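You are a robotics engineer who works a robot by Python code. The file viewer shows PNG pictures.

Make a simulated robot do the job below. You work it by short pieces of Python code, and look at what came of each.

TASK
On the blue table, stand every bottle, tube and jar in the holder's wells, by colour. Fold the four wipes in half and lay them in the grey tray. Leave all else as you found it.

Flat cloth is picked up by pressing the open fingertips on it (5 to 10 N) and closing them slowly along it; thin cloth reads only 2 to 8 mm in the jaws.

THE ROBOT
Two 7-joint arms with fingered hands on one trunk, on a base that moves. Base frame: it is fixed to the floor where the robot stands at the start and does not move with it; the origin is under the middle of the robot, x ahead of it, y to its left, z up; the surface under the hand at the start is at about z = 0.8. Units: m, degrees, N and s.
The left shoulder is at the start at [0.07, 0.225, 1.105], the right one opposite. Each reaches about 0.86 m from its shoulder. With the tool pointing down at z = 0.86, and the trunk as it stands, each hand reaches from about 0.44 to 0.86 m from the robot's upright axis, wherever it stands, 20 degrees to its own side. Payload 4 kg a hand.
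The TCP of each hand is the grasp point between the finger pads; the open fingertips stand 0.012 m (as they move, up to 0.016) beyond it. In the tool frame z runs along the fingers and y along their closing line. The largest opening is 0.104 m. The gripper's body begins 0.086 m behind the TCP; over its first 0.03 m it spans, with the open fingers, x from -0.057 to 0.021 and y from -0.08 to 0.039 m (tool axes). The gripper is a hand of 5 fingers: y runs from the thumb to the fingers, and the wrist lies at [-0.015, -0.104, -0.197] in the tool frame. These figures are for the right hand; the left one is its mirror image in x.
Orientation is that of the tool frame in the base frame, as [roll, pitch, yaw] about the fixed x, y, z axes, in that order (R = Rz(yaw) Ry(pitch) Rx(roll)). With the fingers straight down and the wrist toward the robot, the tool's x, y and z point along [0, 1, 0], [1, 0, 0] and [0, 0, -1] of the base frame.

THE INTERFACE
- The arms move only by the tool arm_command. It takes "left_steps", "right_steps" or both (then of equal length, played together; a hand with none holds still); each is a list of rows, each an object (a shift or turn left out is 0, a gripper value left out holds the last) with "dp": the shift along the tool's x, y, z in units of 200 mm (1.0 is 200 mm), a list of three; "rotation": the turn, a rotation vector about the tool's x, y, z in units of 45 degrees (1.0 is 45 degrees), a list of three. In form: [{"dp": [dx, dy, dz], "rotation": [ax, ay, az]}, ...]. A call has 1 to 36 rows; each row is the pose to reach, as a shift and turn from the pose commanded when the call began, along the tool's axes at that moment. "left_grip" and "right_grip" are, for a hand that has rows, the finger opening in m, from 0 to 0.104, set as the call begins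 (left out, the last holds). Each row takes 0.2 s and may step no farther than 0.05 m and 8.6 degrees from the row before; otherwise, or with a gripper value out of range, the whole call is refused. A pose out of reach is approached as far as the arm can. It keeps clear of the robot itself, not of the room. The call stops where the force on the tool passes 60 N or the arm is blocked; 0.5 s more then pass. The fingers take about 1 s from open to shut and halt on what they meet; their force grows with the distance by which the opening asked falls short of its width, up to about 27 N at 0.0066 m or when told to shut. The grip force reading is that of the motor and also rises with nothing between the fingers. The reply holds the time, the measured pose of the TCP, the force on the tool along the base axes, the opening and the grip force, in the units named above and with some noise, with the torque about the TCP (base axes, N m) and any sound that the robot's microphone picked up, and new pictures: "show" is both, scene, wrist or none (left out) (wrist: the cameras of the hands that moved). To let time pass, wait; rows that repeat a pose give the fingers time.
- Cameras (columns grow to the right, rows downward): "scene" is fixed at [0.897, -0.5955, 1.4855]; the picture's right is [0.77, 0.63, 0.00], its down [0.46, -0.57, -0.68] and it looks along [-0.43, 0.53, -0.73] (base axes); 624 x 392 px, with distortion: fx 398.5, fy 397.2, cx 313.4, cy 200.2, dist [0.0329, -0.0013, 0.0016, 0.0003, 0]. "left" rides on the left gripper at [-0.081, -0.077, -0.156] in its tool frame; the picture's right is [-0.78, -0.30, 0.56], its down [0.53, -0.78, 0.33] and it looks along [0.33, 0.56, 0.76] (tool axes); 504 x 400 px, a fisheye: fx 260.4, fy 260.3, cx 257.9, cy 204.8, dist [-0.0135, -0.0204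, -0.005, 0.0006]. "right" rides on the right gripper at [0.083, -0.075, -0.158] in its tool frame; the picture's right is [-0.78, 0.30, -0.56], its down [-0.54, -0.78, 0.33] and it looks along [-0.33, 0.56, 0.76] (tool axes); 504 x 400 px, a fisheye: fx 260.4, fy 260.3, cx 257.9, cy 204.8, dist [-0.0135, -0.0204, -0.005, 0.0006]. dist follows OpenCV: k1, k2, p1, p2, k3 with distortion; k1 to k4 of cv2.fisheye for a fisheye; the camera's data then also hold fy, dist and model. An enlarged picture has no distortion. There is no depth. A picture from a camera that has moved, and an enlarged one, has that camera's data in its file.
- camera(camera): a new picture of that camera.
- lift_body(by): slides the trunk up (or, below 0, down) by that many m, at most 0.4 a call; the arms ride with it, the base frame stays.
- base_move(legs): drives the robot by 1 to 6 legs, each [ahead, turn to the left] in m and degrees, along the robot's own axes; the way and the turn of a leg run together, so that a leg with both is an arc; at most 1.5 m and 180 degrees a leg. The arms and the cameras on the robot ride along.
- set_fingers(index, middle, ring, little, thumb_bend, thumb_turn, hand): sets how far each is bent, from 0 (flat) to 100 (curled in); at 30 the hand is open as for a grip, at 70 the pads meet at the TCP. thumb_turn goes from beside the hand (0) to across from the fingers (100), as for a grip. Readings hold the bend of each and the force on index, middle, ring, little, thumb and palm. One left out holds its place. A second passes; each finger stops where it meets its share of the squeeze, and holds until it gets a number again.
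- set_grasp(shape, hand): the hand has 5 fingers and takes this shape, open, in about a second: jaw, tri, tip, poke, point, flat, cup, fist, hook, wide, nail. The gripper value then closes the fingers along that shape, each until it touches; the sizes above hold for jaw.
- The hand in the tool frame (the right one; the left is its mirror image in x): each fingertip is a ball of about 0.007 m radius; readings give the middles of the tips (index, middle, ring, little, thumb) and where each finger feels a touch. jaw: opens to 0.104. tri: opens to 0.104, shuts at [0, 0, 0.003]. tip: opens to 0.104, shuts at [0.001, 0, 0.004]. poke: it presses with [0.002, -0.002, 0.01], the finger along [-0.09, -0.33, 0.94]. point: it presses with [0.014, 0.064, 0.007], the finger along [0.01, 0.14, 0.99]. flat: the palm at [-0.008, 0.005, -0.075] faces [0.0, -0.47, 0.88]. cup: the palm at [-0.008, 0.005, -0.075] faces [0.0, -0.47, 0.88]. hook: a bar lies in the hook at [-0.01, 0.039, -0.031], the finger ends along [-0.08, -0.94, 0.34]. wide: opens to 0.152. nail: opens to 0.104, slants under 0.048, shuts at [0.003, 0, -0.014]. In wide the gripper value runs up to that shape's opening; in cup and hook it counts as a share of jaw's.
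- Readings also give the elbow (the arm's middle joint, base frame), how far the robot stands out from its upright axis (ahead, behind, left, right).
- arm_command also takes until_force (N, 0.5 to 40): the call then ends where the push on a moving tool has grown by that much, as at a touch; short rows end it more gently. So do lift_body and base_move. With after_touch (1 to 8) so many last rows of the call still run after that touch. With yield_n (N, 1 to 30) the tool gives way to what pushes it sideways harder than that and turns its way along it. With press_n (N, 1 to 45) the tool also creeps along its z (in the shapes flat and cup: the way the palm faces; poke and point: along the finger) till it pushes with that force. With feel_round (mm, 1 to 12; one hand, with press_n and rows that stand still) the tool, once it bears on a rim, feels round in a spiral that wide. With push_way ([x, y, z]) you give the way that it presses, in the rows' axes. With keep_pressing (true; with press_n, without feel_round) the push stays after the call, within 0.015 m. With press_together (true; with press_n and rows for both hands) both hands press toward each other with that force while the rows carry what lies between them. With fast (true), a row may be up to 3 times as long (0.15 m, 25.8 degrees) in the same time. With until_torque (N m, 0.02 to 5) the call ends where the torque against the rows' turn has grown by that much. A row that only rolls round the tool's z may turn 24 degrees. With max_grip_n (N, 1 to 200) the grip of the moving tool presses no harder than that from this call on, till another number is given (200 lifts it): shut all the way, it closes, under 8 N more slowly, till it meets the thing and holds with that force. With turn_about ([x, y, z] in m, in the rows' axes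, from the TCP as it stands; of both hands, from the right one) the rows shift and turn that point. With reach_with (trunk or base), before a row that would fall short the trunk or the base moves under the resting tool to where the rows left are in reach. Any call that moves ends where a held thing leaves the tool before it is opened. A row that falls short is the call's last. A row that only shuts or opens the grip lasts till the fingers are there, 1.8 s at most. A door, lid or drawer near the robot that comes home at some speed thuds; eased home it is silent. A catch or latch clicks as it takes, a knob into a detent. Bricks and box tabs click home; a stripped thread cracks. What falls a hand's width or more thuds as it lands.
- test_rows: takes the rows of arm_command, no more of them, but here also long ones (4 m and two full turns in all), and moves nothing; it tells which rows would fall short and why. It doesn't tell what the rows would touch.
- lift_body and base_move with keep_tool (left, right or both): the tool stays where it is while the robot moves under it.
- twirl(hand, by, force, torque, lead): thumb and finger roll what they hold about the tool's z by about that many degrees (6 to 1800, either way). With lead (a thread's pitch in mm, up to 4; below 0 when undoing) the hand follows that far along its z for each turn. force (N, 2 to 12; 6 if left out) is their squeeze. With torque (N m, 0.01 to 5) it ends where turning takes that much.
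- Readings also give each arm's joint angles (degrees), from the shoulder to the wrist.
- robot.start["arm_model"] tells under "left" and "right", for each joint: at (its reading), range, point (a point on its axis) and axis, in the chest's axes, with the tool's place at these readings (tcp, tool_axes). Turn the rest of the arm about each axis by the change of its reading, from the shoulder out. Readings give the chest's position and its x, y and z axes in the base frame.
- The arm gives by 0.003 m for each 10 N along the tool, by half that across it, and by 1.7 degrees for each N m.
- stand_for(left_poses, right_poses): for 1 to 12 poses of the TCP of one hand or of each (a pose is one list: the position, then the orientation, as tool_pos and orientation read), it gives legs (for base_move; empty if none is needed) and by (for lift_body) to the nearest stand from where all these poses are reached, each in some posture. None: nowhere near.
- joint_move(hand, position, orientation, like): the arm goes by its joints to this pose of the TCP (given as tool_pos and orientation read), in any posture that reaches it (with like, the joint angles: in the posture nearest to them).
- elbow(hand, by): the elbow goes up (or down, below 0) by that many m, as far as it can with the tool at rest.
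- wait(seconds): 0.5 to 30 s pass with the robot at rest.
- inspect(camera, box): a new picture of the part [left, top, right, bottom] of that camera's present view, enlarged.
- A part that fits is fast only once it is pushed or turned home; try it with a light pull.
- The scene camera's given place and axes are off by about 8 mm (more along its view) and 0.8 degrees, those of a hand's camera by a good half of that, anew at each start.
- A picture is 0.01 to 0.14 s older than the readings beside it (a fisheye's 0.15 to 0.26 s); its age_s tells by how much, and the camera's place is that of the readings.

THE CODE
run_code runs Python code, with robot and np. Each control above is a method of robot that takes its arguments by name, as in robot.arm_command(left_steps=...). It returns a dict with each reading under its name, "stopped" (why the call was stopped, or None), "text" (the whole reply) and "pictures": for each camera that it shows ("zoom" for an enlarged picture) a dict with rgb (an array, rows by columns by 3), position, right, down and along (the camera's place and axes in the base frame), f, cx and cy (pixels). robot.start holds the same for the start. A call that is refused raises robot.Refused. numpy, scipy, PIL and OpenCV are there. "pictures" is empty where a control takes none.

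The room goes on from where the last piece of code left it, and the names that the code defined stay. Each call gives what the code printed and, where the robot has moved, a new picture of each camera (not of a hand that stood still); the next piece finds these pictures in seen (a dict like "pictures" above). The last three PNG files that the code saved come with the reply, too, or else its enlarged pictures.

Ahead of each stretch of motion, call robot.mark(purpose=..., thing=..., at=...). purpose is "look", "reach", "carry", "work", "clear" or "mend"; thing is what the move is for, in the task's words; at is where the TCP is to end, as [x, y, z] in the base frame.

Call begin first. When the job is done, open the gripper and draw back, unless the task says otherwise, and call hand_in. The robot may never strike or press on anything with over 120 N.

Request:
begin()

```text
The code runs in /workdir/runs/start0.
time: 0.0
left_tool_pos: [0.5987, 0.1205, 0.9877]
left_orientation: [180.0, 0.0, 90.0]
left_contact_force: [0.0, 0.0, 0.0]
left_wrist_torque: [0.0, 0.0, 0.0]
left_opening: 0.1036
left_gripper_force: 0.0
left_shape: jaw
left_bend: [30.0, 30.0, 30.0, 30.0, 30.0, 97.0]
left_finger forces: [0.0, 0.1, 0.0, 0.0, 0.0, 0.0]
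left_fingertips: [[-0.0062, 0.058, 0.0033], [0.0112, 0.0589, 0.0046], [0.0276, 0.0607, 0.0001], [0.0427, 0.0569, -0.0185], [0.0005, -0.0589, 0.0025]]
left_joint angles: [56.0, 6.9, -22.5, 100.4, 14.6, -115.0, 25.8]
left_elbow: [0.353, 0.257, 0.937]
right_tool_pos: [0.466, -0.2381, 0.9907]
right_orientation: [-179.9, 0.0, 89.9]
right_contact_force: [0.0, 0.0, 0.0]
right_wrist_torque: [0.0, 0.0, 0.0]
right_opening: 0.1036
right_gripper_force: 0.1
right_shape: jaw
right_bend: [30.0, 30.0, 30.0, 30.0, 30.0, 97.0]
right_finger forces: [0.0, 0.1, 0.0, 0.0, 0.0, 0.1]
right_fingertips: [[0.0066, 0.0573, 0.0028], [-0.0112, 0.0595, 0.0043], [-0.0274, 0.0586, 0.0003], [-0.0429, 0.0572, -0.0184], [0.0006, -0.0589, 0.0021]]
right_joint angles: [50.9, 44.5, -22.3, 130.6, 52.7, -115.1, 47.0]
right_elbow: [0.268, -0.451, 0.968]
trunk travel left (down, up): [-0.6, 0.34]
robot x, y, heading: [-0.0001, 0.0007, -0.2]
stands out: [0.68, 0.27, 0.32, 0.53]
chest position: [0.0002, -0.0001, 1.1049]
chest axes: [[1.0, 0.0, -0.0002], [0.0, 1.0, 0.0001], [0.0002, -0.0001, 1.0]]
at 0 s; pictures: scene, right, left
```

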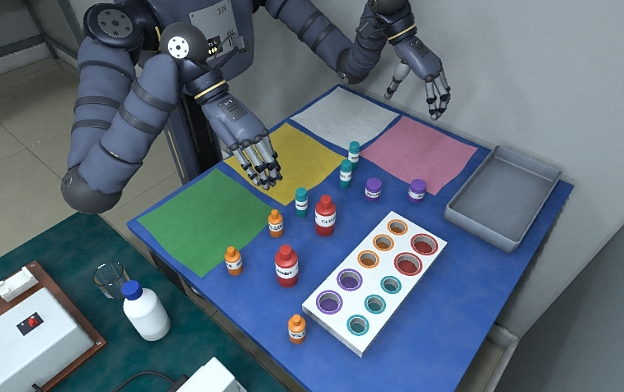

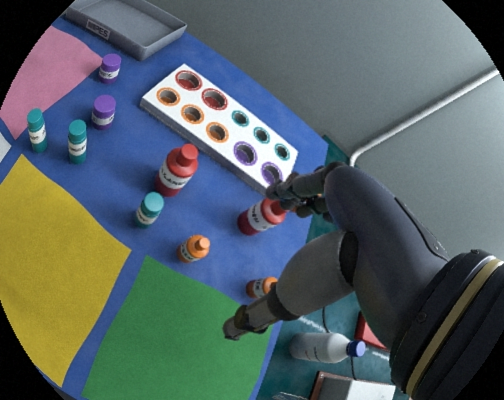

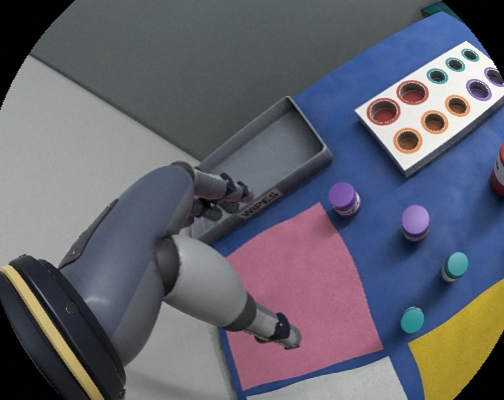

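```python
import json
print(robot.start.keys())
for k,v in robot.start['pictures'].items():
    print(k,{a:(b if a!='rgb' else b.shape) for a,b in v.items()})
print(robot.start['arm_model'])
r=robot.inspect(camera='scene',box=[210,130,460,370])
print(r['text'])
print({a:(b if a!='rgb' else b.shape) for a,b in r['pictures']['zoom'].items()})
```

```text
dict_keys(['stopped', 'text', 'time', 'left_tool_pos', 'left_orientation', 'left_contact_force', 'left_wrist_torque', 'left_opening', 'left_gripper_force', 'left_shape', 'left_bend', 'left_finger forces', 'left_fingertips', 'left_joint angles', 'left_elbow', 'right_tool_pos', 'right_orientation', 'right_contact_force', 'right_wrist_torque', 'right_opening', 'right_gripper_force', 'right_shape', 'right_bend', 'right_finger forces', 'right_fingertips', 'right_joint angles', 'right_elbow', 'trunk travel left (down, up)', 'robot x, y, heading', 'stands out', 'chest position', 'chest axes', 'pictures', 'arm_model'])
scene {'position': array([ 0.897 , -0.5955,  1.4855]), 'right': array([0.7743, 0.6328, 0.    ]), 'down': array([ 0.4624, -0.5658, -0.6827]), 'along': array([-0.432 ,  0.5286, -0.7307]), 'f': 398.5, 'cx': 313.4, 'cy': 200.2, 'fy': 397.2, 'dist': array([ 0.0329, -0.0013,  0.0016,  0.0003,  0.    ]), 'model': 'radial', 'age_s': 0.12, 'rgb': (392, 624, 3)}
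right {'position': array([ 0.3908, -0.1554,  1.1479]), 'right': array([ 0.2962, -0.7758,  0.5571]), 'down': array([-0.7776, -0.5346, -0.3308]), 'along': array([ 0.5545, -0.3353, -0.7616]), 'f': 260.4, 'cx': 257.9, 'cy': 204.8, 'fy': 260.3, 'dist': array([-0.0135, -0.0204, -0.005 ,  0.0006]), 'model': 'fisheye', 'age_s': 0.186, 'rgb': (400, 504, 3)}
left {'position': array([0.5215, 0.0397, 1.143 ]), 'right': array([-0.2963, -0.7762, -0.5563]), 'down': array([-0.7768,  0.5348, -0.3323]), 'along': array([ 0.5555,  0.3338, -0.7616]), 'f': 260.4, 'cx': 257.9, 'cy': 204.8, 'fy': 260.3, 'dist': array([-0.0135, -0.0204, -0.005 ,  0.0006]), 'model': 'fisheye', 'age_s': 0.236, 'rgb': (400, 504, 3)}
{'left': {'at': [55.99, 6.87, -22.46, 100.38, 14.63, -114.99, 25.82], 'range': [[-66.0, 170.0], [-23.0, 147.0], [-147.0, 147.0], [2.0, 144.0], [-164.0, 164.0], [-115.0, 115.0], [-172.0, 172.0]], 'point': [[0.0698, 0.1551, 0.0001], [0.0698, 0.2251, 0.0001], [0.1513, 0.2369, -0.0549], [0.3525, 0.257, -0.1684], [0.4101, 0.2188, -0.0944], [0.4939, 0.1356, 0.0802], [0.527, 0.1356, 0.0363]], 'axis': [[0.0, -1.0, 0.0001], [0.5592, 0.0001, 0.829], [-0.8231, -0.1196, 0.5552], [-0.122, -0.9176, -0.3784], [-0.3974, 0.3945, -0.8285], [-0.3477, -0.9003, -0.2619], [-0.6018, 0.0001, 0.7986]], 'slides': [False, False, False, False, False, False, False], 'tcp': [0.5983, 0.1206, -0.117], 'tool_axes': [[-0.0001, 1.0, -0.0002], [1.0, 0.0001, 0.0], [0.0, -0.0002, -1.0]]}, 'right': {'at': [50.94, 44.52, -22.35, 130.58, 52.71, -115.09, 47.04], 'range': [[-66.0, 170.0], [-23.0, 147.0], [-147.0, 147.0], [2.0, 144.0], [-164.0, 164.0], [-115.0, 115.0], [-172.0, 172.0]], 'point': [[0.0698, -0.1549, 0.0001], [0.0698, -0.2249, 0.0001], [0.1246, -0.2943, -0.0444], [0.2683, -0.4509, -0.1371], [0.3108, -0.3923, -0.0663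], [0.3613, -0.2528, 0.0834], [0.3944, -0.2528, 0.0394]], 'axis': [[0.0, -1.0, 0.0001], [-0.63, -0.0001, -0.7766], [0.5537, -0.7012, -0.4491], [-0.2641, -0.6594, 0.7039], [0.2396, 0.6621, 0.7101], [0.5833, -0.6829, 0.4399], [0.6013, -0.0011, -0.799]], 'slides': [False, False, False, False, False, False, False], 'tcp': [0.4656, -0.238, -0.114], 'tool_axes': [[0.0021, 1.0, 0.0002], [1.0, -0.0021, -0.0007], [-0.0007, 0.0002, -1.0]]}}
1.62 times; it has an f, cx and cy of its own
{'position': array([ 0.897 , -0.5955,  1.4855]), 'right': array([0.7743, 0.6328, 0.    ]), 'down': array([ 0.4624, -0.5658, -0.6827]), 'along': array([-0.432 ,  0.5286, -0.7307]), 'f': 646.4, 'cx': 277.3, 'cy': 114.1, 'age_s': 0.12, 'rgb': (388, 624, 3)}
at 0 s; pictures: 002_zoom.png
```

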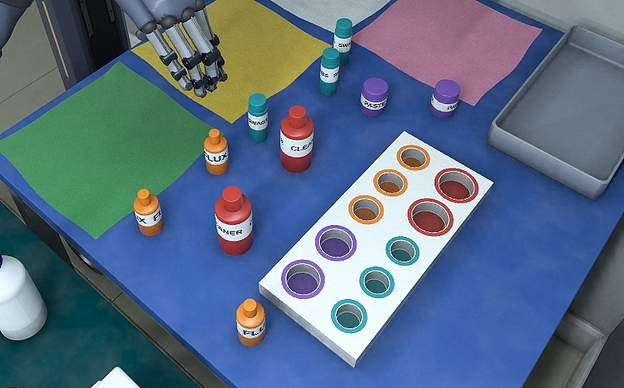

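```python
import cv2, pickle
from PIL import Image, ImageDraw
from scipy.spatial.transform import Rotation as Rot
def Rm(o): return Rot.from_euler('xyz',o,degrees=True).as_matrix()
def camR(c): 
    M=np.array([c['right'],c['down'],c['along']],float)
    u,s,vt=np.linalg.svd(M); return u@vt
def proj(c,P):
    P=np.atleast_2d(np.array(P,float)); q=(P-c['position'])@camR(c).T
    f=c['f']; fy=c.get('fy',f); m=c.get('model')
    x=q[:,0]/q[:,2]; y=q[:,1]/q[:,2]
    if m=='fisheye':
        r=np.hypot(q[:,0],q[:,1]); th=np.arctan2(r,q[:,2]); k=c['dist']
        td=th*(1+k[0]*th**2+k[1]*th**4+k[2]*th**6+k[3]*th**8)
        x=q[:,0]/r*td; y=q[:,1]/r*td
    elif m=='radial':
        k1,k2,p1,p2,k3=c['dist']; r2=x*x+y*y; g=1+k1*r2+k2*r2**2+k3*r2**3
        x,y=x*g+2*p1*x*y+p2*(r2+2*x*x), y*g+p1*(r2+2*y*y)+2*p2*x*y
    return np.c_[f*x+c['cx'],fy*y+c['cy']]
def ray(c,uv):
    uv=np.atleast_2d(np.array(uv,float)); f=c['f']; fy=c.get('fy',f); m=c.get('model')
    K=np.array([[f,0,c['cx']],[0,fy,c['cy']],[0,0,1.]])
    if m=='fisheye': n=cv2.fisheye.undistortPoints(uv[:,None,:],K,np.array(c['dist'],float))[:,0]
    elif m=='radial': n=cv2.undistortPoints(uv[:,None,:],K,np.array(c['dist'],float))[:,0]
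    else: n=np.c_[(uv[:,0]-c['cx'])/f,(uv[:,1]-c['cy'])/fy]
    d=np.c_[n,np.ones(len(n))]@camR(c); return d/np.linalg.norm(d,axis=1,keepdims=True)
def onz(c,uv,z):
    d=ray(c,uv); t=(z-c['position'][2])/d[:,2]; return c['position']+d*t[:,None]
def zoom(cam,box): return robot.inspect(camera=cam,box=[int(b) for b in box])['pictures']['zoom']
def save(c,name,s=1):
    im=Image.fromarray(c['rgb'] if isinstance(c,dict) else c)
    if s!=1: im=im.resize((int(im.width*s),int(im.height*s)),Image.LANCZOS)
    im.save(name)
np.set_printoptions(precision=4,suppress=True,linewidth=160)
S0=robot.start['pictures']
Z={'scene':[],'left':[],'right':[]}
# scene tiles 6x
for y in range(75,392-40,55):
    for x in range(115,590-60,90):
        b=[x,min(y,392-65),x+104,min(y,392-65)+65]
        Z['scene'].append(zoom('scene',b))
print(len(Z['scene']), Z['scene'][0]['rgb'].shape, {a:b for a,b in Z['scene'][0].items() if a!='rgb'})
z=zoom('left',[300,100,384,167]); print(z['rgb'].shape,{a:b for a,b in z.items() if a!='rgb'})
```

```text
30 (388, 624, 3) {'position': array([ 0.897 , -0.5955,  1.4855]), 'right': array([0.7743, 0.6328, 0.    ]), 'down': array([ 0.4624, -0.5658, -0.6827]), 'along': array([-0.432 ,  0.5286, -0.7307]), 'f': 2376.4, 'cx': 1179.3, 'cy': 746.9, 'age_s': 0.12}
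(504, 504, 3) {'position': array([0.5215, 0.0397, 1.143 ]), 'right': array([-0.2963, -0.7762, -0.5563]), 'down': array([-0.7768,  0.5348, -0.3323]), 'along': array([ 0.5555,  0.3338, -0.7616]), 'f': 1251.0, 'cx': -206.0, 'cy': 639.2, 'age_s': 0.236}
at 0 s; pictures: 031_zoom.png, 032_zoom.png, 033_zoom.png
```

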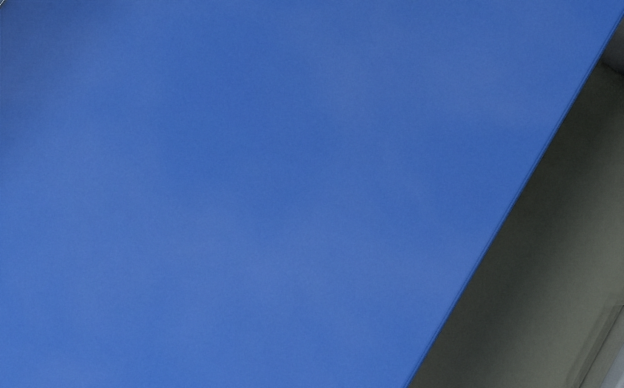

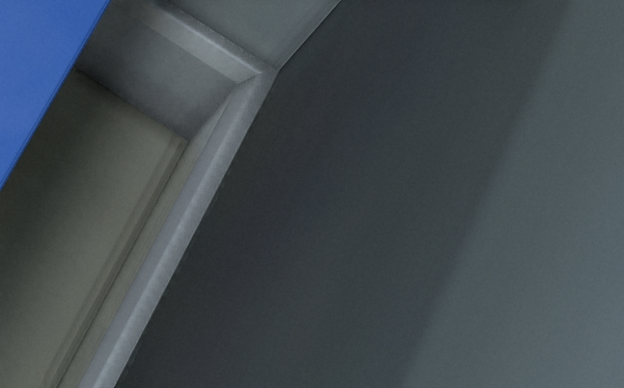

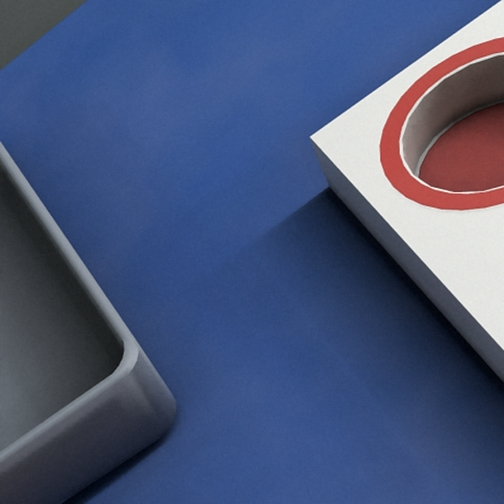

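```python
def tiles(cam,box,w,h,ov=0.85):
    L=[]; W,H=(624,392) if cam=='scene' else (504,400)
    xs=np.linspace(box[0],max(box[0],box[2]-w),max(1,int(np.ceil((box[2]-box[0]-w)/(w*ov)))+1))
    ys=np.linspace(box[1],max(box[1],box[3]-h),max(1,int(np.ceil((box[3]-box[1]-h)/(h*ov)))+1))
    for y in ys:
        for x in xs:
            try: L.append(zoom(cam,[x,y,min(W,x+w),min(H,y+h)]))
            except Exception as e: print('fail',x,y,e)
    return L
def sample(T,P,cam_over=None):
    sh=P.shape[:-1]; Pf=P.reshape(-1,3); out=np.zeros((len(Pf),3),np.uint8); best=np.full(len(Pf),-1e9)
    c0=T[0] if cam_over is None else cam_over
    q=(Pf-c0['position'])@camR(c0).T; ok=q[:,2]>0.01
    x=q[:,0]/q[:,2]; y=q[:,1]/q[:,2]
    for t in T:
        H,W=t['rgb'].shape[:2]; u=(t['f']*x+t['cx']); v=(t['f']*y+t['cy'])
        m=np.minimum(np.minimum(u,W-1-u),np.minimum(v,H-1-v)); sel=ok&(m>0)&(m>best)
        if not sel.any(): continue
        im=cv2.remap(t['rgb'],u.reshape(sh).astype(np.float32),v.reshape(sh).astype(np.float32),cv2.INTER_LINEAR).reshape(-1,3)
        out[sel]=im[sel]; best[sel]=m[sel]
    return out.reshape(sh+(3,))
def virt(T,target,f,W,H,cam_over=None):
    c0=T[0] if cam_over is None else cam_over
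    a=np.array(target,float)-c0['position']; a/=np.linalg.norm(a)
    r=np.cross(a,[0,0,1.]); r/=np.linalg.norm(r); d=np.cross(a,r)
    c=dict(position=c0['position'],right=r,down=d,along=a,f=f,cx=W/2,cy=H/2)
    u,v=np.meshgrid(np.arange(W),np.arange(H))
    P=c0['position']+a+((u-W/2)/f)[...,None]*r+((v-H/2)/f)[...,None]*d
    c['rgb']=sample(T,P,cam_over); return c
def ortho(T,z,xr,yr,res=0.001,cam_over=None):
    xs=np.arange(xr[1],xr[0],-res); ys=np.arange(yr[1],yr[0],-res)
    Y,X=np.meshgrid(ys,xs); return sample(T,np.dstack([X,Y,np.full_like(X,z)]),cam_over)
Z['scene']=tiles('scene',[115,75,590,392],104,65)
Z['left']=tiles('left',[180,0,504,400],84,84)
Z['right']=tiles('right',[0,0,340,400],84,84)
print({k:len(v) for k,v in Z.items()})
pickle.dump(Z,open('Z0.pkl','wb'))
VS=virt(Z['scene'],[0.6,-0.1,0.8],1500,1700,1200); save(VS,'vs.png')
VL=virt(Z['left'],[0.66,0.0,0.8],500,1300,1100); save(VL,'vl.png')
VR=virt(Z['right'],[0.6,-0.15,0.8],600,1300,1100); save(VR,'vr.png')
```

```text
{'scene': 36, 'left': 30, 'right': 30}
at 0 s; pictures: vs.png, vl.png, vr.png
```

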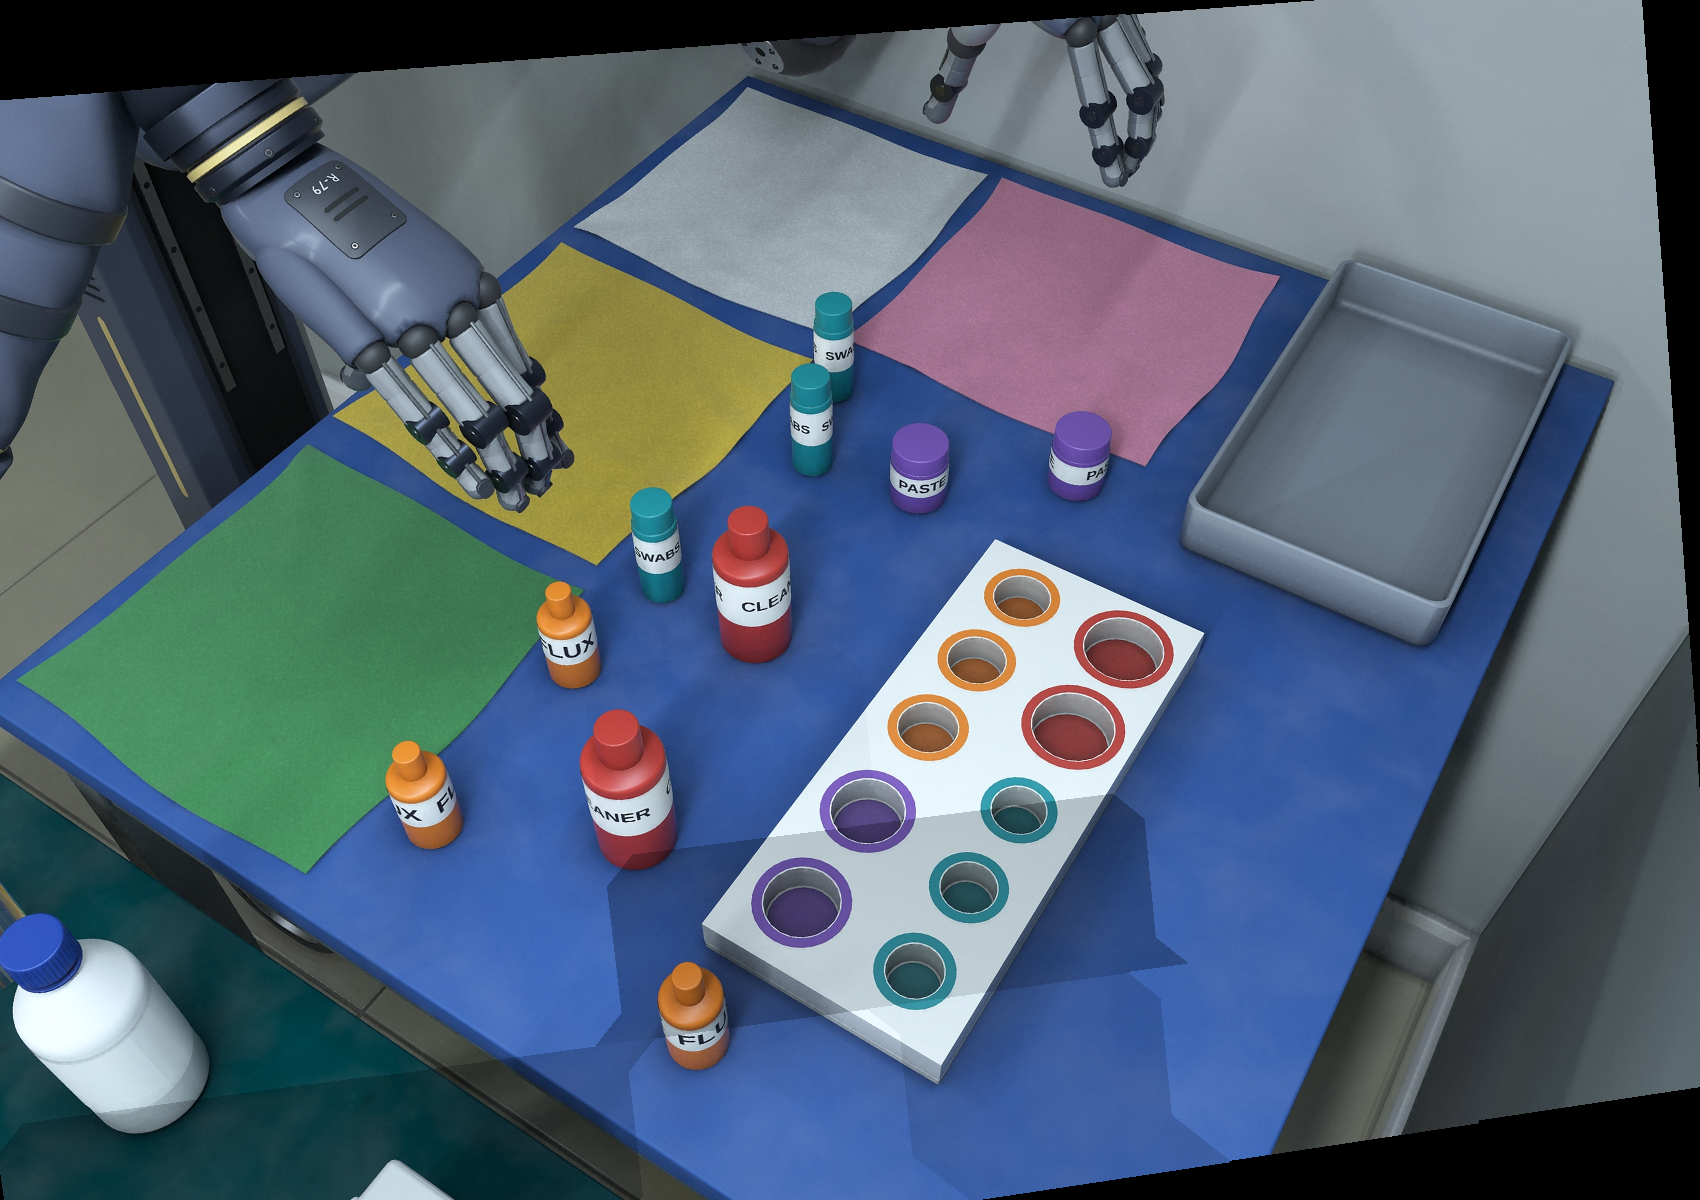

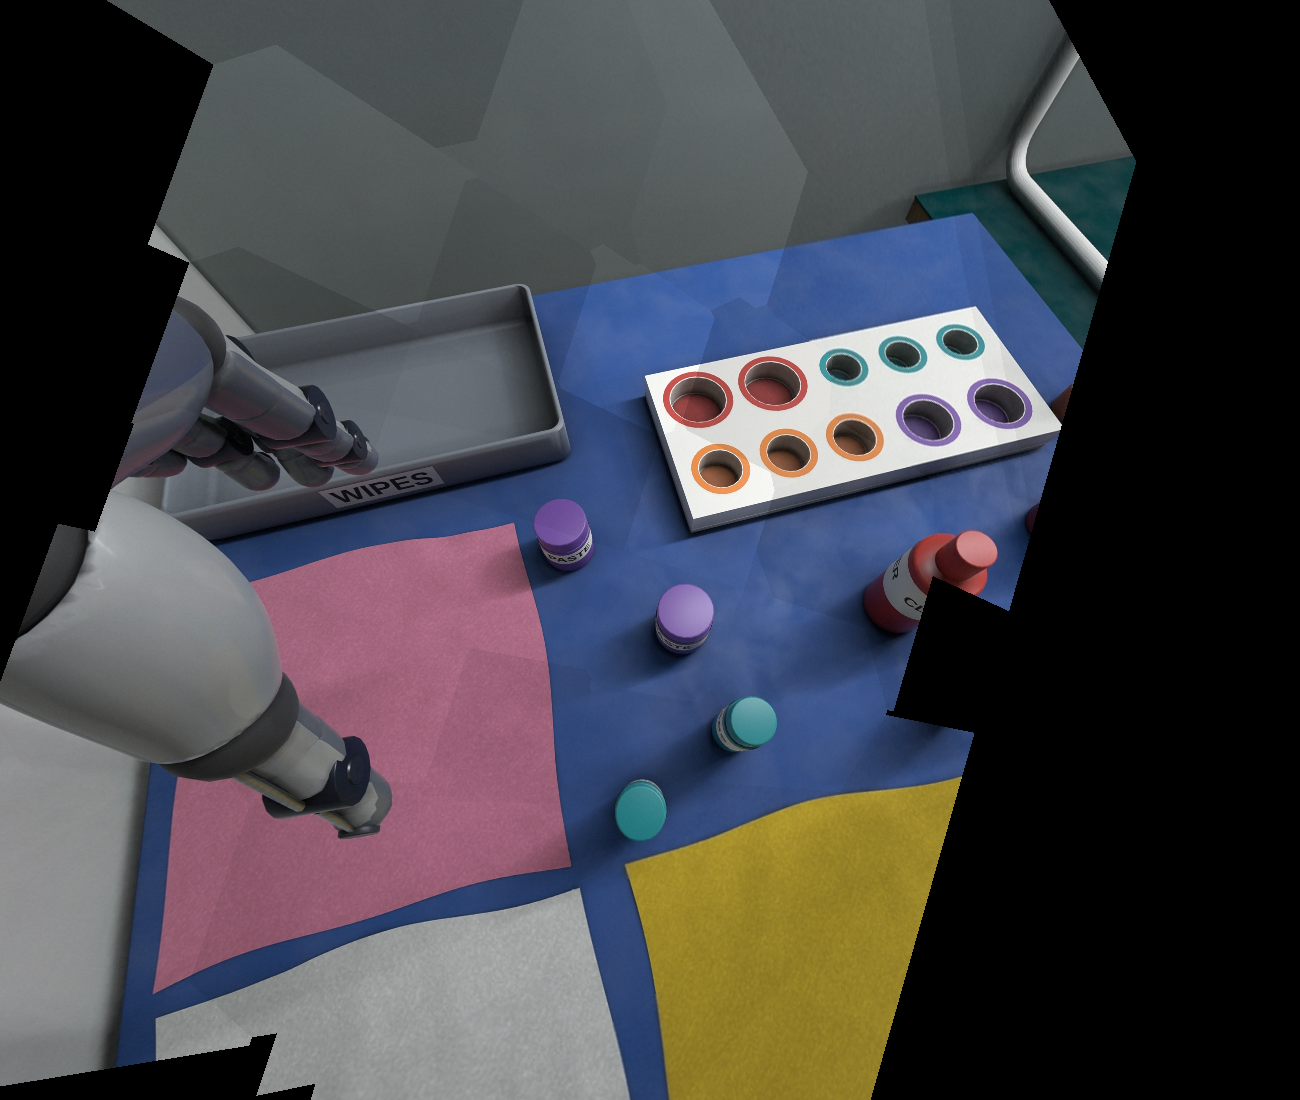

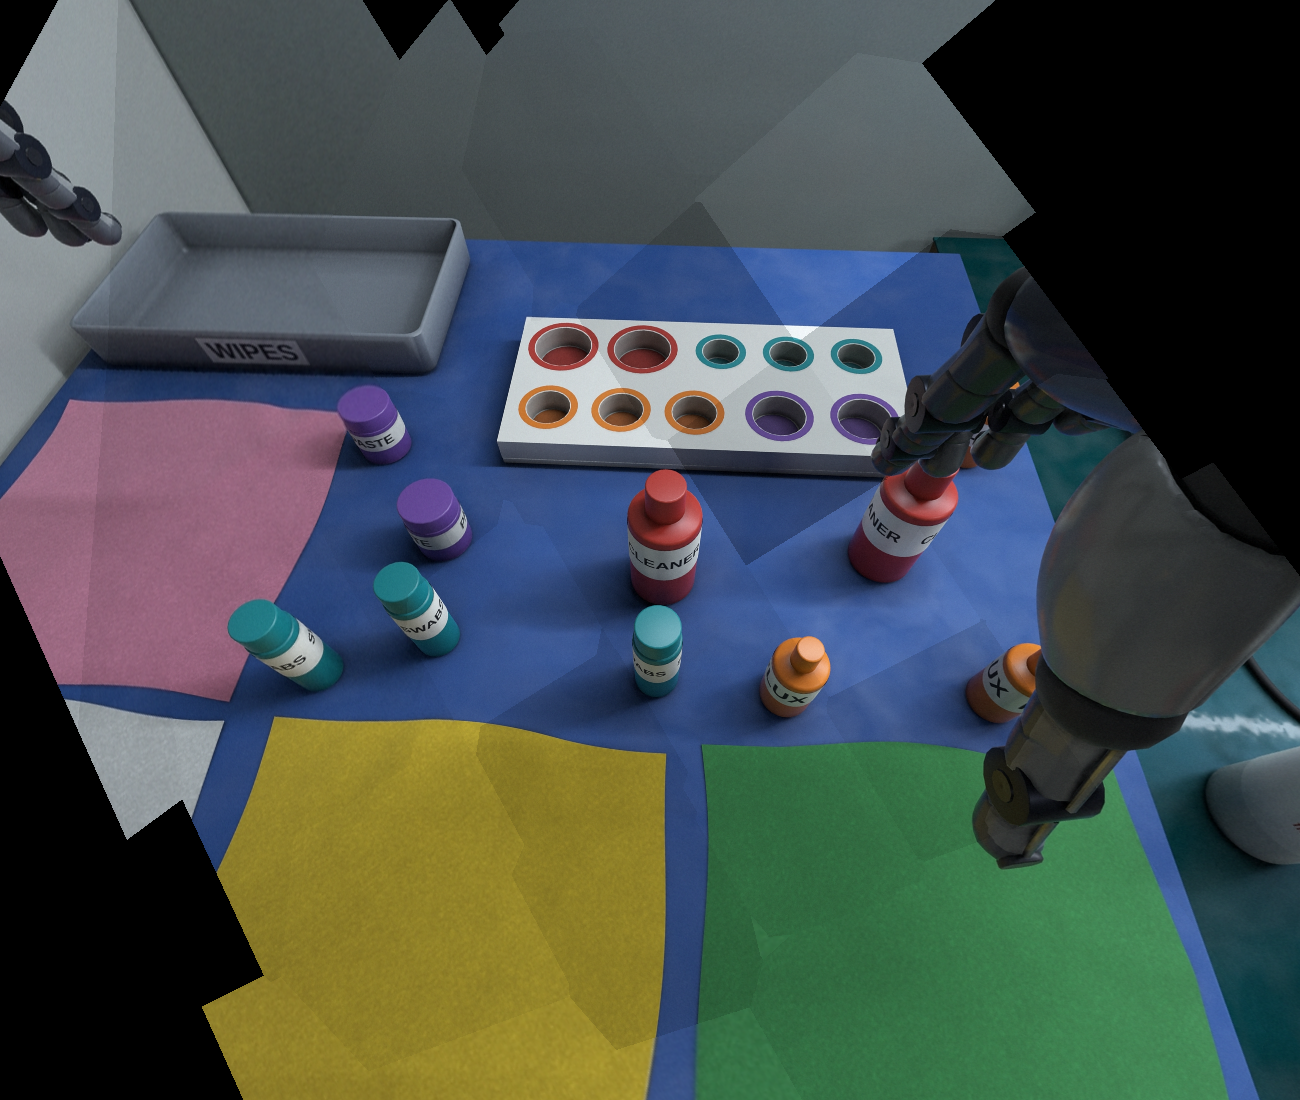

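```python
V={'s':VS,'l':VL,'r':VR}
obs={
 'hA':{'s':(996,540),'l':(692,518),'r':(498,441)},
 'hB':{'s':(1204,633),'l':(645,376),'r':(527,318)},
 'hC':{'s':(941,1065),'l':(976,307),'r':(893,329)},
 'hD':{'s':(703,923),'l':(1061,426)},
 'pinkFR':{'s':(1146,466),'l':(514,523)},
 'pinkFL':{'s':(1280,277),'r':(70,400)},
 'pinkNL':{'s':(1002,178),'l':(153,993)},
 'pinkNR':{'l':(571,866),'r':(230,701)},
 'whiteFR':{'l':(580,888),'r':(224,721)},
 'whiteFL':{'s':(988,175),'l':(156,1018)},
 'yelFL':{'l':(625,865),'r':(274,716)},
 'yelFR':{'s':(597,565),'r':(666,754)},
 'grnFL':{'s':(583,590),'r':(701,744)},
 'tabFR':{'l':(973,213),'r':(959,254)},
}
def tri(cs,uvs):
    A=np.zeros((3,3));b=np.zeros(3)
    for c,uv in zip(cs,uvs):
        d=ray(c,uv)[0]; M=np.eye(3)-np.outer(d,d); A+=M; b+=M@c['position']
    P=np.linalg.solve(A,b)
    return P,[round(float(np.linalg.norm(np.cross(P-c['position'],ray(c,uv)[0])))*1000,1) for c,uv in zip(cs,uvs)]
for n,o in obs.items(): print(n,*tri([V[k] for k in o],list(o.values())))
# crops for refinement
def crops(items,name,half=14,sc=8,cols=8):
    ims=[]
    for lab,img,(u,v) in items:
        M=np.array([[sc,0,-(u-half)*sc],[0,sc,-(v-half)*sc]],float)
        im=cv2.warpAffine(img,M,(2*half*sc,2*half*sc),flags=cv2.INTER_CUBIC).copy()
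        c=half*sc; cv2.line(im,(c-8,c),(c+8,c),(255,0,0),1); cv2.line(im,(c,c-8),(c,c+8),(255,0,0),1)
        cv2.putText(im,lab,(2,12),0,0.45,(255,255,0),1); ims.append(im)
    while len(ims)%cols: ims.append(np.zeros_like(ims[0]))
    save(np.vstack([np.hstack(ims[i:i+cols]) for i in range(0,len(ims),cols)]),name)
crops([(n+k,V[k]['rgb'],uv) for n,o in obs.items() for k,uv in o.items()],'c.png',half=10,sc=8)
```

```text
hA [ 0.6652 -0.0372  0.8287] [2.3, 5.4, 6.1]
hB [ 0.7972 -0.0398  0.8278] [1.9, 5.1, 5.9]
hC [ 0.7913 -0.3355  0.8271] [1.7, 4.2, 3.9]
hD [ 0.6589 -0.3306  0.8262] [3.5, 3.5]
pinkFR [0.7073 0.0923 0.8038] [0.7, 0.7]
pinkFL [0.7155 0.3006 0.8149] [3.2, 3.2]
pinkNL [0.484  0.3247 0.8062] [0.9, 0.9]
pinkNR [0.4845 0.0956 0.8041] [6.1, 6.1]
whiteFR [0.4727 0.0929 0.8063] [5.8, 5.8]
whiteFL [0.4726 0.3227 0.806 ] [0.6, 0.6]
yelFL [0.4763 0.0656 0.8056] [5.7, 5.7]
yelFR [ 0.4628 -0.1631  0.8136] [1.2, 1.2]
grnFL [ 0.4681 -0.1826  0.8137] [1.9, 1.9]
tabFR [ 0.9456 -0.4413  0.7928] [3.2, 3.2]
at 0 s; pictures: c.png
```

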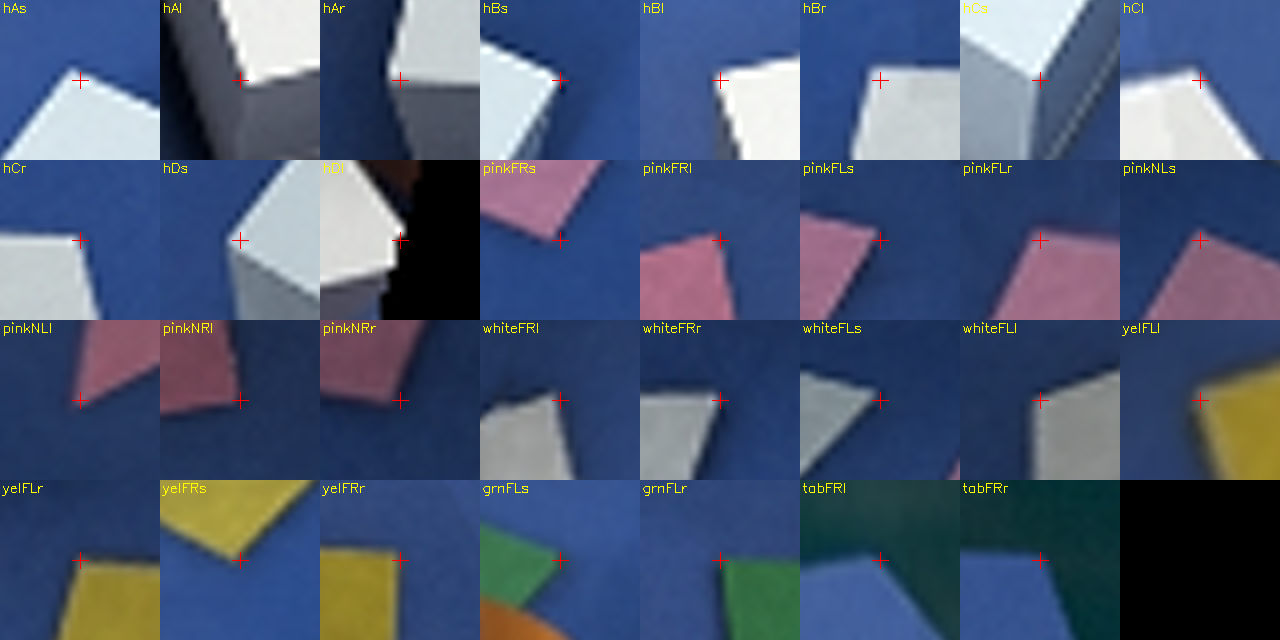

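```python
obs={
 'hA':{'s':(995.2,538.6),'l':(692.9,518.9),'r':(496.8,441.2)},
 'hB':{'s':(1203.8,632.3),'l':(644.3,375.4),'r':(526.2,316.6)},
 'hC':{'s':(940.8,1065),'l':(975.6,305.6),'r':(892.8,328.6)},
 'pinkFR':{'s':(1145.3,465.9),'l':(513.8,522)},
 'pinkFL':{'s':(1279.6,275.9),'r':(69,398.8)},
 'pinkNL':{'s':(1001.8,177.3),'l':(152.5,993.3)},
 'pinkNR':{'l':(570.8,866),'r':(229.2,701.2)},
 'whiteFR':{'l':(579.5,887),'r':(223.7,720.2)},
 'whiteFL':{'s':(987.6,174.3),'l':(155.3,1017.9)},
 'yelFL':{'l':(624.7,864),'r':(273.6,716.3)},
 'yelFR':{'s':(596.5,564.6),'r':(665.8,753)},
 'grnFL':{'s':(582.9,589.2),'r':(701,744.2)},
}
def tipsW(st,h): return np.array(st[h+'_tool_pos'])+np.array(st[h+'_fingertips'])@Rm(st[h+'_orientation']).T
st0=robot.start
def tipview(T,P,f,W=420,cam_over=None):
    c=virt(T,P.mean(0),f,W,W,cam_over); im=c['rgb'].copy()
    for p in P:
        u,v=proj(c,p)[0]; r=0.007*f/np.linalg.norm(p-c['position'])
        cv2.circle(im,(int(u*16),int(v*16)),int(r*16),(255,255,0),1,cv2.LINE_AA,4)
    return c,im
TL=tipsW(st0,'left');TR=tipsW(st0,'right')
views=[('scene',TR[:4],3500),('scene',TL[:4],5000),('scene',TL[4:],5000),('left',TL[:3],1000),('left',TL[4:],1000),('right',TR[:3],1000),('right',TR[4:],1000),('right',TL[:3],2000)]
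TV=[tipview(Z[k],P,f) for k,P,f in views]
save(np.vstack([np.hstack([t[1] for t in TV[:4]]),np.hstack([t[1] for t in TV[4:]])]),'t.png')
O=[ortho(Z[k],0.828,(0.64,0.82),(-0.36,-0.01),0.0004) for k in ('scene','left','right')]
save(np.vstack(O),'o.png')
```

```text
at 0 s; pictures: t.png, o.png
```

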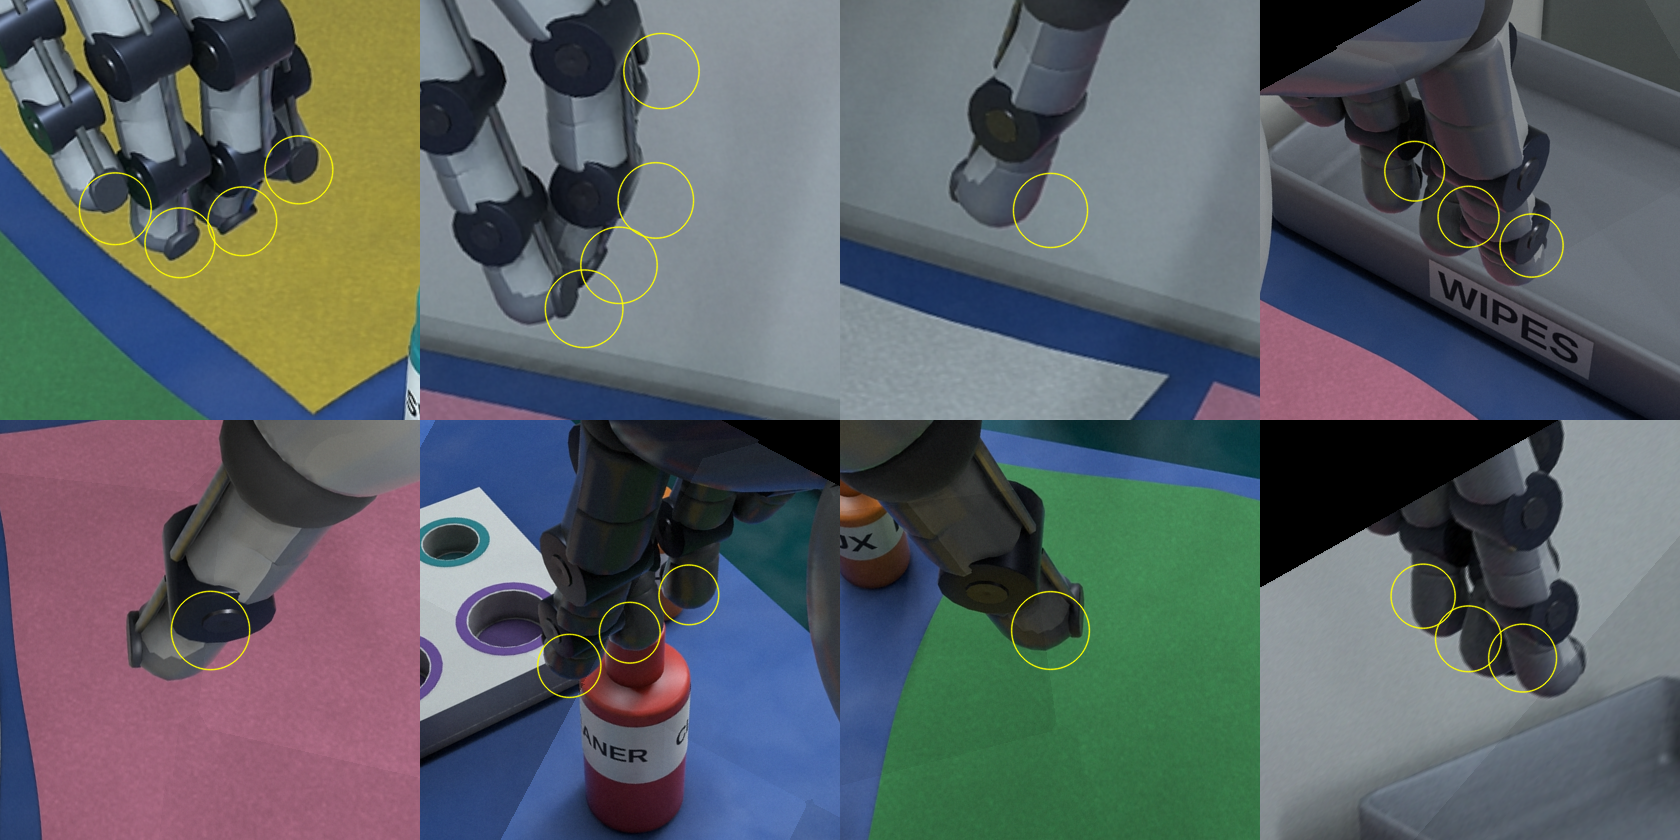

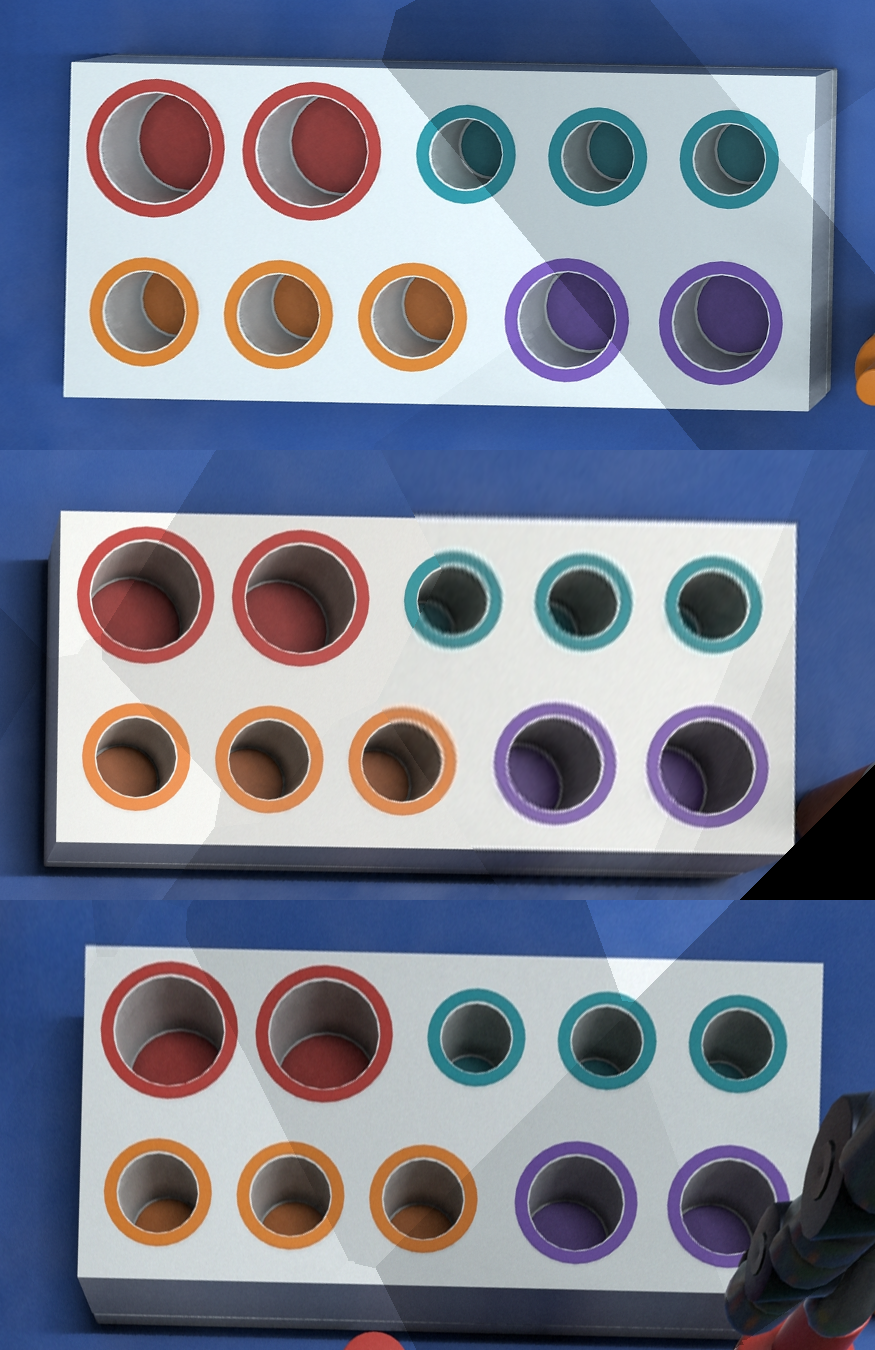

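```python
from scipy.optimize import least_squares
def fitring(img,c0,r0):
    # outer edge of coloured ring on white: radial saturation drop
    hsv=cv2.cvtColor(cv2.GaussianBlur(img,(0,0),0.8),cv2.COLOR_RGB2HSV).astype(np.float32); S=hsv[...,1]
    c=np.array(c0,float)
    for it in range(3):
        pts=[]
        for a in np.linspace(0,2*np.pi,120,endpoint=False):
            rr=np.arange(r0-7,r0+8,0.25); xs=c[0]+rr*np.cos(a); ys=c[1]+rr*np.sin(a)
            s=cv2.remap(S,xs[None].astype(np.float32),ys[None].astype(np.float32),cv2.INTER_LINEAR)[0]
            if s[-6:].mean()>45 or s.max()<70: continue
            g=-(s[4:]-s[:-4]); i=np.argmax(g); pts.append((xs[i+2],ys[i+2]))
        pts=np.array(pts)
        f=least_squares(lambda p:np.hypot(*(pts-p[:2]).T)-p[2],[*c,r0],loss='soft_l1',f_scale=0.5); c=f.x[:2]; r0=f.x[2]
    return c,r0,len(pts)
wn=['R1','R2','T1','T2','T3','O1','O2','O3','P1','P2']; wr=[68,68,49,49,49,54,54,54,61,61]
init={'s':[(155,148),(312,151),(466,154),(597,157),(729,159),(144,312),(278,314),(412,317),(567,320),(721,323)],
 'l':[(146,145),(301,148),(453,150),(583,152),(713,155),(136,307),(269,309),(402,311),(555,313),(707,316)],
 'r':[(169,130),(324,134),(476,137),(607,141),(738,144),(158,292),(290,295),(423,298),(576,302),(728,306)]}
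for k,o in zip('slr',O):
    for n,c0,r0 in zip(wn,init[k],wr):
        c,r,m=fitring(o,c0,r0); P=[0.82-c[1]*0.0004,-0.01-c[0]*0.0004,0.828]
        obs.setdefault(n,{})[k]=tuple(proj(V[k],P)[0])
        print(k,n,c.round(1),round(r,1),m,end=' | ')
    print()
# fingertip observations: (cam, view idx, 3D, pixel)
tipobs=[('s',1,TL[0],(107,288)),('s',2,TL[4],(160,188)),('s',0,TR[2],(165,224)),('s',0,TR[3],(95,186)),
 ('l',3,TL[0],(253,254)),('l',3,TL[1],(187,228)),('l',3,TL[2],(130,186)),('l',4,TL[4],(172,225)),
 ('r',5,TR[0],(150,232)),('r',5,TR[1],(212,200)),('r',5,TR[2],(272,163)),('r',6,TR[4],(200,195)),('r',7,TL[0],(295,248))]
tipobs=[(k,P,ray(TV[i][0],uv)[0]) for k,i,P,uv in tipobs]
names=list(obs); rays={n:{k:ray(V[k],uv)[0] for k,uv in o.items()} for n,o in obs.items()}
P0=np.array([tri([V[k] for k in obs[n]],list(obs[n].values()))[0] for n in names])
def res(x,wt=1):
    cam={k:(V[k]['position']+x[6*i:6*i+3],Rot.from_rotvec(x[6*i+3:6*i+6]).as_matrix()) for i,k in enumerate('slr')}
    zt,zh=x[18:20]; P=x[20:].reshape(-1,3); r=[]
    for i,k in enumerate('slr'):
        sp,sa=(0.006,np.radians(0.55)) if k=='s' else (0.003,np.radians(0.3))
        r+=list(x[6*i:6*i+3]/sp)+list(x[6*i+3:6*i+6]/sa)
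    for n,p in zip(names,P):
        for k,d in rays[n].items():
            r+=list(np.cross(cam[k][1]@d,p-cam[k][0])/0.0004)
        r.append((p[2]-zh)/0.0002 if (n[0]=='h' or n in wn) else (p[2]-zt)/0.001)
    for k,p,d in tipobs: r+=list(wt*np.cross(cam[k][1]@d,p-cam[k][0])/0.0015)
    return np.array(r)
for wt in (0,1):
    f=least_squares(res,np.r_[np.zeros(18),0.8,0.828,P0.ravel()],args=(wt,),x_scale=0.001)
    x=f.x; print('cost',f.cost,'z',x[18:20])
    for i,k in enumerate('slr'): print(k,x[6*i:6*i+3]*1000,np.degrees(x[6*i+3:6*i+6]))
    PP=dict(zip(names,x[20:].reshape(-1,3)))
    for n in ['R1','T3','O1','P2','pinkNR','yelFR']: print(n,PP[n])
    cov=np.linalg.inv(f.jac.T@f.jac); print(np.sqrt(np.diag(cov))[[18,19,-3,-2,-1]]*1000)
print((f.fun[-3*len(tipobs):].reshape(-1,3)*1.5).round(1))
```

```text
s R1 [155.  147.7] 68.8 120 | s R2 [311.3 150.8] 68.9 120 | s T1 [465.5 153.9] 49.2 120 | s T2 [597.3 156.4] 49.0 120 | s T3 [728.8 158.9] 49.1 120 | s O1 [143.7 311.5] 54.3 120 | s O2 [278.  314.1] 54.3 120 | s O3 [412.1 316.8] 54.2 120 | s P1 [566.1 319.8] 61.6 120 | s P2 [720.4 322.7] 61.3 120 | 
l R1 [145.1 144.7] 68.1 120 | l R2 [300.2 147.9] 68.0 120 | l T1 [452.5 149.7] 47.7 120 | l T2 [582.9 152.1] 47.6 120 | l T3 [713.1 154.6] 47.6 120 | l O1 [135.7 306.6] 53.7 120 | l O2 [268.7 309.1] 53.7 120 | l O3 [401.8 311.1] 53.6 120 | l P1 [554.7 313.5] 60.3 120 | l P2 [707.  316.4] 60.3 120 | 
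r R1 [168.9 129.7] 68.0 120 | r R2 [323.6 133.4] 68.1 120 | r T1 [476.  137.1] 48.3 120 | r T2 [606.7 140.3] 48.6 120 | r T3 [737.4 143.6] 48.4 120 | r O1 [157.4 291.8] 53.6 120 | r O2 [290.1 295.1] 53.6 120 | r O3 [422.9 298.4] 53.8 120 | r P1 [575.5 302.2] 60.9 120 | r P2 [728.1 305.9] 60.8 101 | 
cost 7.799612400077149 z [0.8049 0.8272]
s [ 3.3191  1.73   -2.0076] [-0.0818 -0.1144 -0.0218]
l [ 2.1985 -2.3765 -1.3532] [-0.1697 -0.2964 -0.2744]
r [-3.0283  1.944   1.8551] [0.0465 0.1204 0.308 ]
R1 [ 0.7662 -0.0729  0.8272]
T3 [ 0.7616 -0.3015  0.8272]
O1 [ 0.701  -0.0686  0.8272]
P2 [ 0.6964 -0.2982  0.8272]
pinkNR [0.4842 0.0958 0.8043]
yelFR [ 0.4628 -0.1596  0.8046]
[3.6008 3.429  2.6446 2.5576 3.4306]
cost 14.588083371827299 z [0.8018 0.8245]
s [ 5.8114 -3.3226  2.0646] [-0.0956 -0.1227 -0.313 ]
l [ 4.458   0.5037 -0.8446] [-0.1554 -0.2632 -0.5537]
r [-3.5249  3.4715  1.9907] [0.0729 0.0722 0.0483]
R1 [ 0.7701 -0.0721  0.8245]
T3 [ 0.7643 -0.303   0.8245]
O1 [ 0.7043 -0.0675  0.8245]
P2 [ 0.6984 -0.2994  0.8245]
pinkNR [0.4861 0.0996 0.8012]
yelFR [ 0.4633 -0.1582  0.8017]
[1.2013 1.06   1.0531 0.8364 1.0694]
[[-0.4 -0.7 -0.8]
 [-0.4 -0.7 -0.7]
 [ 0.2  1.6  0.9]
 [ 0.2  0.5  0.1]
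 [-0.3  0.7  0.1]
 [-0.2 -0.1 -0.3]
 [ 0.  -1.1 -0.7]
 [ 1.8 -1.2 -0.5]
 [-0.4  0.8 -0.7]
 [ 0.   0.5 -0.3]
 [ 0.4  0.3  0.1]
 [-0.  -0.9  0.5]
 [ 0.5  0.2  1.1]]
at 0 s; pictures: none, as the robot has not moved
```

```python
DX={k:(x[6*i:6*i+3].copy(),Rot.from_rotvec(x[6*i+3:6*i+6]).as_matrix()) for i,k in enumerate('slr')}
def corr(c,k):
    d=dict(c); d['position']=c['position']+DX[k][0]
    for a in('right','down','along'): d[a]=DX[k][1]@np.array(c[a])
    return d
VC={k:corr(V[k],k) for k in V}
full={'s':'scene','l':'left','r':'right'}
ZC={k:[corr(t,k) for t in Z[full[k]]] for k in 'slr'}
caps={'tA':{'s':(833,305),'r':(255,622),'l':(641,813)},'tB':{'s':(810,377),'r':(399,583),'l':(752,721)},'tC':{'s':(652,502),'r':(658,626)},
'pA':{'s':(1082,430),'r':(364,404),'l':(560,522)},'pB':{'s':(920,442),'r':(428,503),'l':(686,611)},
'rA':{'s':(748,520),'r':(666,487),'l':(976,549)},'oA':{'s':(558,592),'r':(811,651)}}
OB={}
for n,o in caps.items():
    OB[n],e=tri([VC[k] for k in o],list(o.values())); print(n,OB[n],e)
OB['rB']=onz(VC['s'],(617,728),OB['rA'][2])[0]; OB['oB']=onz(VC['s'],(406,753),OB['oA'][2])[0]; OB['oC']=onz(VC['s'],(687,976),OB['oA'][2])[0]
for n in('rB','oB','oC'): print(n,OB[n])
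for n in wn: print(n,PP[n])
def side(T,p,W=260,H=420,res=0.0003,zc=0.845):
    P=np.array([p[0],p[1],zc]); return virt(T,P,np.linalg.norm(P-T[0]['position'])/res,W,H)
def circ(c,im,p,r,z,col=(255,255,0)):
    a=np.linspace(0,2*np.pi,48); uv=proj(c,np.c_[p[0]+r*np.cos(a),p[1]+r*np.sin(a),np.full(48,z)])
    cv2.polylines(im,[(uv*16).astype(np.int32)],False,col,1,cv2.LINE_AA,4)
ims=[]
for k,n in [('s','tC'),('s','pB'),('s','rA'),('s','oB'),('r','tB'),('r','pA'),('r','rA'),('r','oA')]:
    c=side(ZC[k],OB[n],W=360,H=520,res=0.0002); ims.append(c['rgb'])
save(np.vstack([np.hstack(ims[:4]),np.hstack(ims[4:])]),'ob.png')
```

```text
tA [0.5061 0.0503 0.8734] [0.5, 0.4, 0.1]
tB [ 0.5299 -0.016   0.8734] [0.7, 1.0, 0.4]
tC [ 0.5086 -0.1519  0.8748] [0.5, 0.5]
pA [0.6828 0.055  0.8458] [0.3, 0.4, 0.2]
pB [ 0.6016 -0.006   0.845 ] [1.3, 1.6, 0.3]
rA [ 0.5764 -0.1546  0.8995] [0.6, 0.6, 0.2]
oA [ 0.4999 -0.2281  0.8686] [0.6, 0.6]
rB [ 0.5971 -0.2996  0.8995]
oB [ 0.5    -0.3495  0.8686]
oC [ 0.6878 -0.3768  0.8686]
R1 [ 0.7701 -0.0721  0.8245]
R2 [ 0.7685 -0.135   0.8245]
T1 [ 0.767  -0.1969  0.8245]
T2 [ 0.7657 -0.25    0.8245]
T3 [ 0.7643 -0.303   0.8245]
O1 [ 0.7043 -0.0675  0.8245]
O2 [ 0.7029 -0.1214  0.8245]
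O3 [ 0.7016 -0.1754  0.8245]
P1 [ 0.7    -0.2374  0.8245]
P2 [ 0.6984 -0.2994  0.8245]
at 0 s; pictures: ob.png
```

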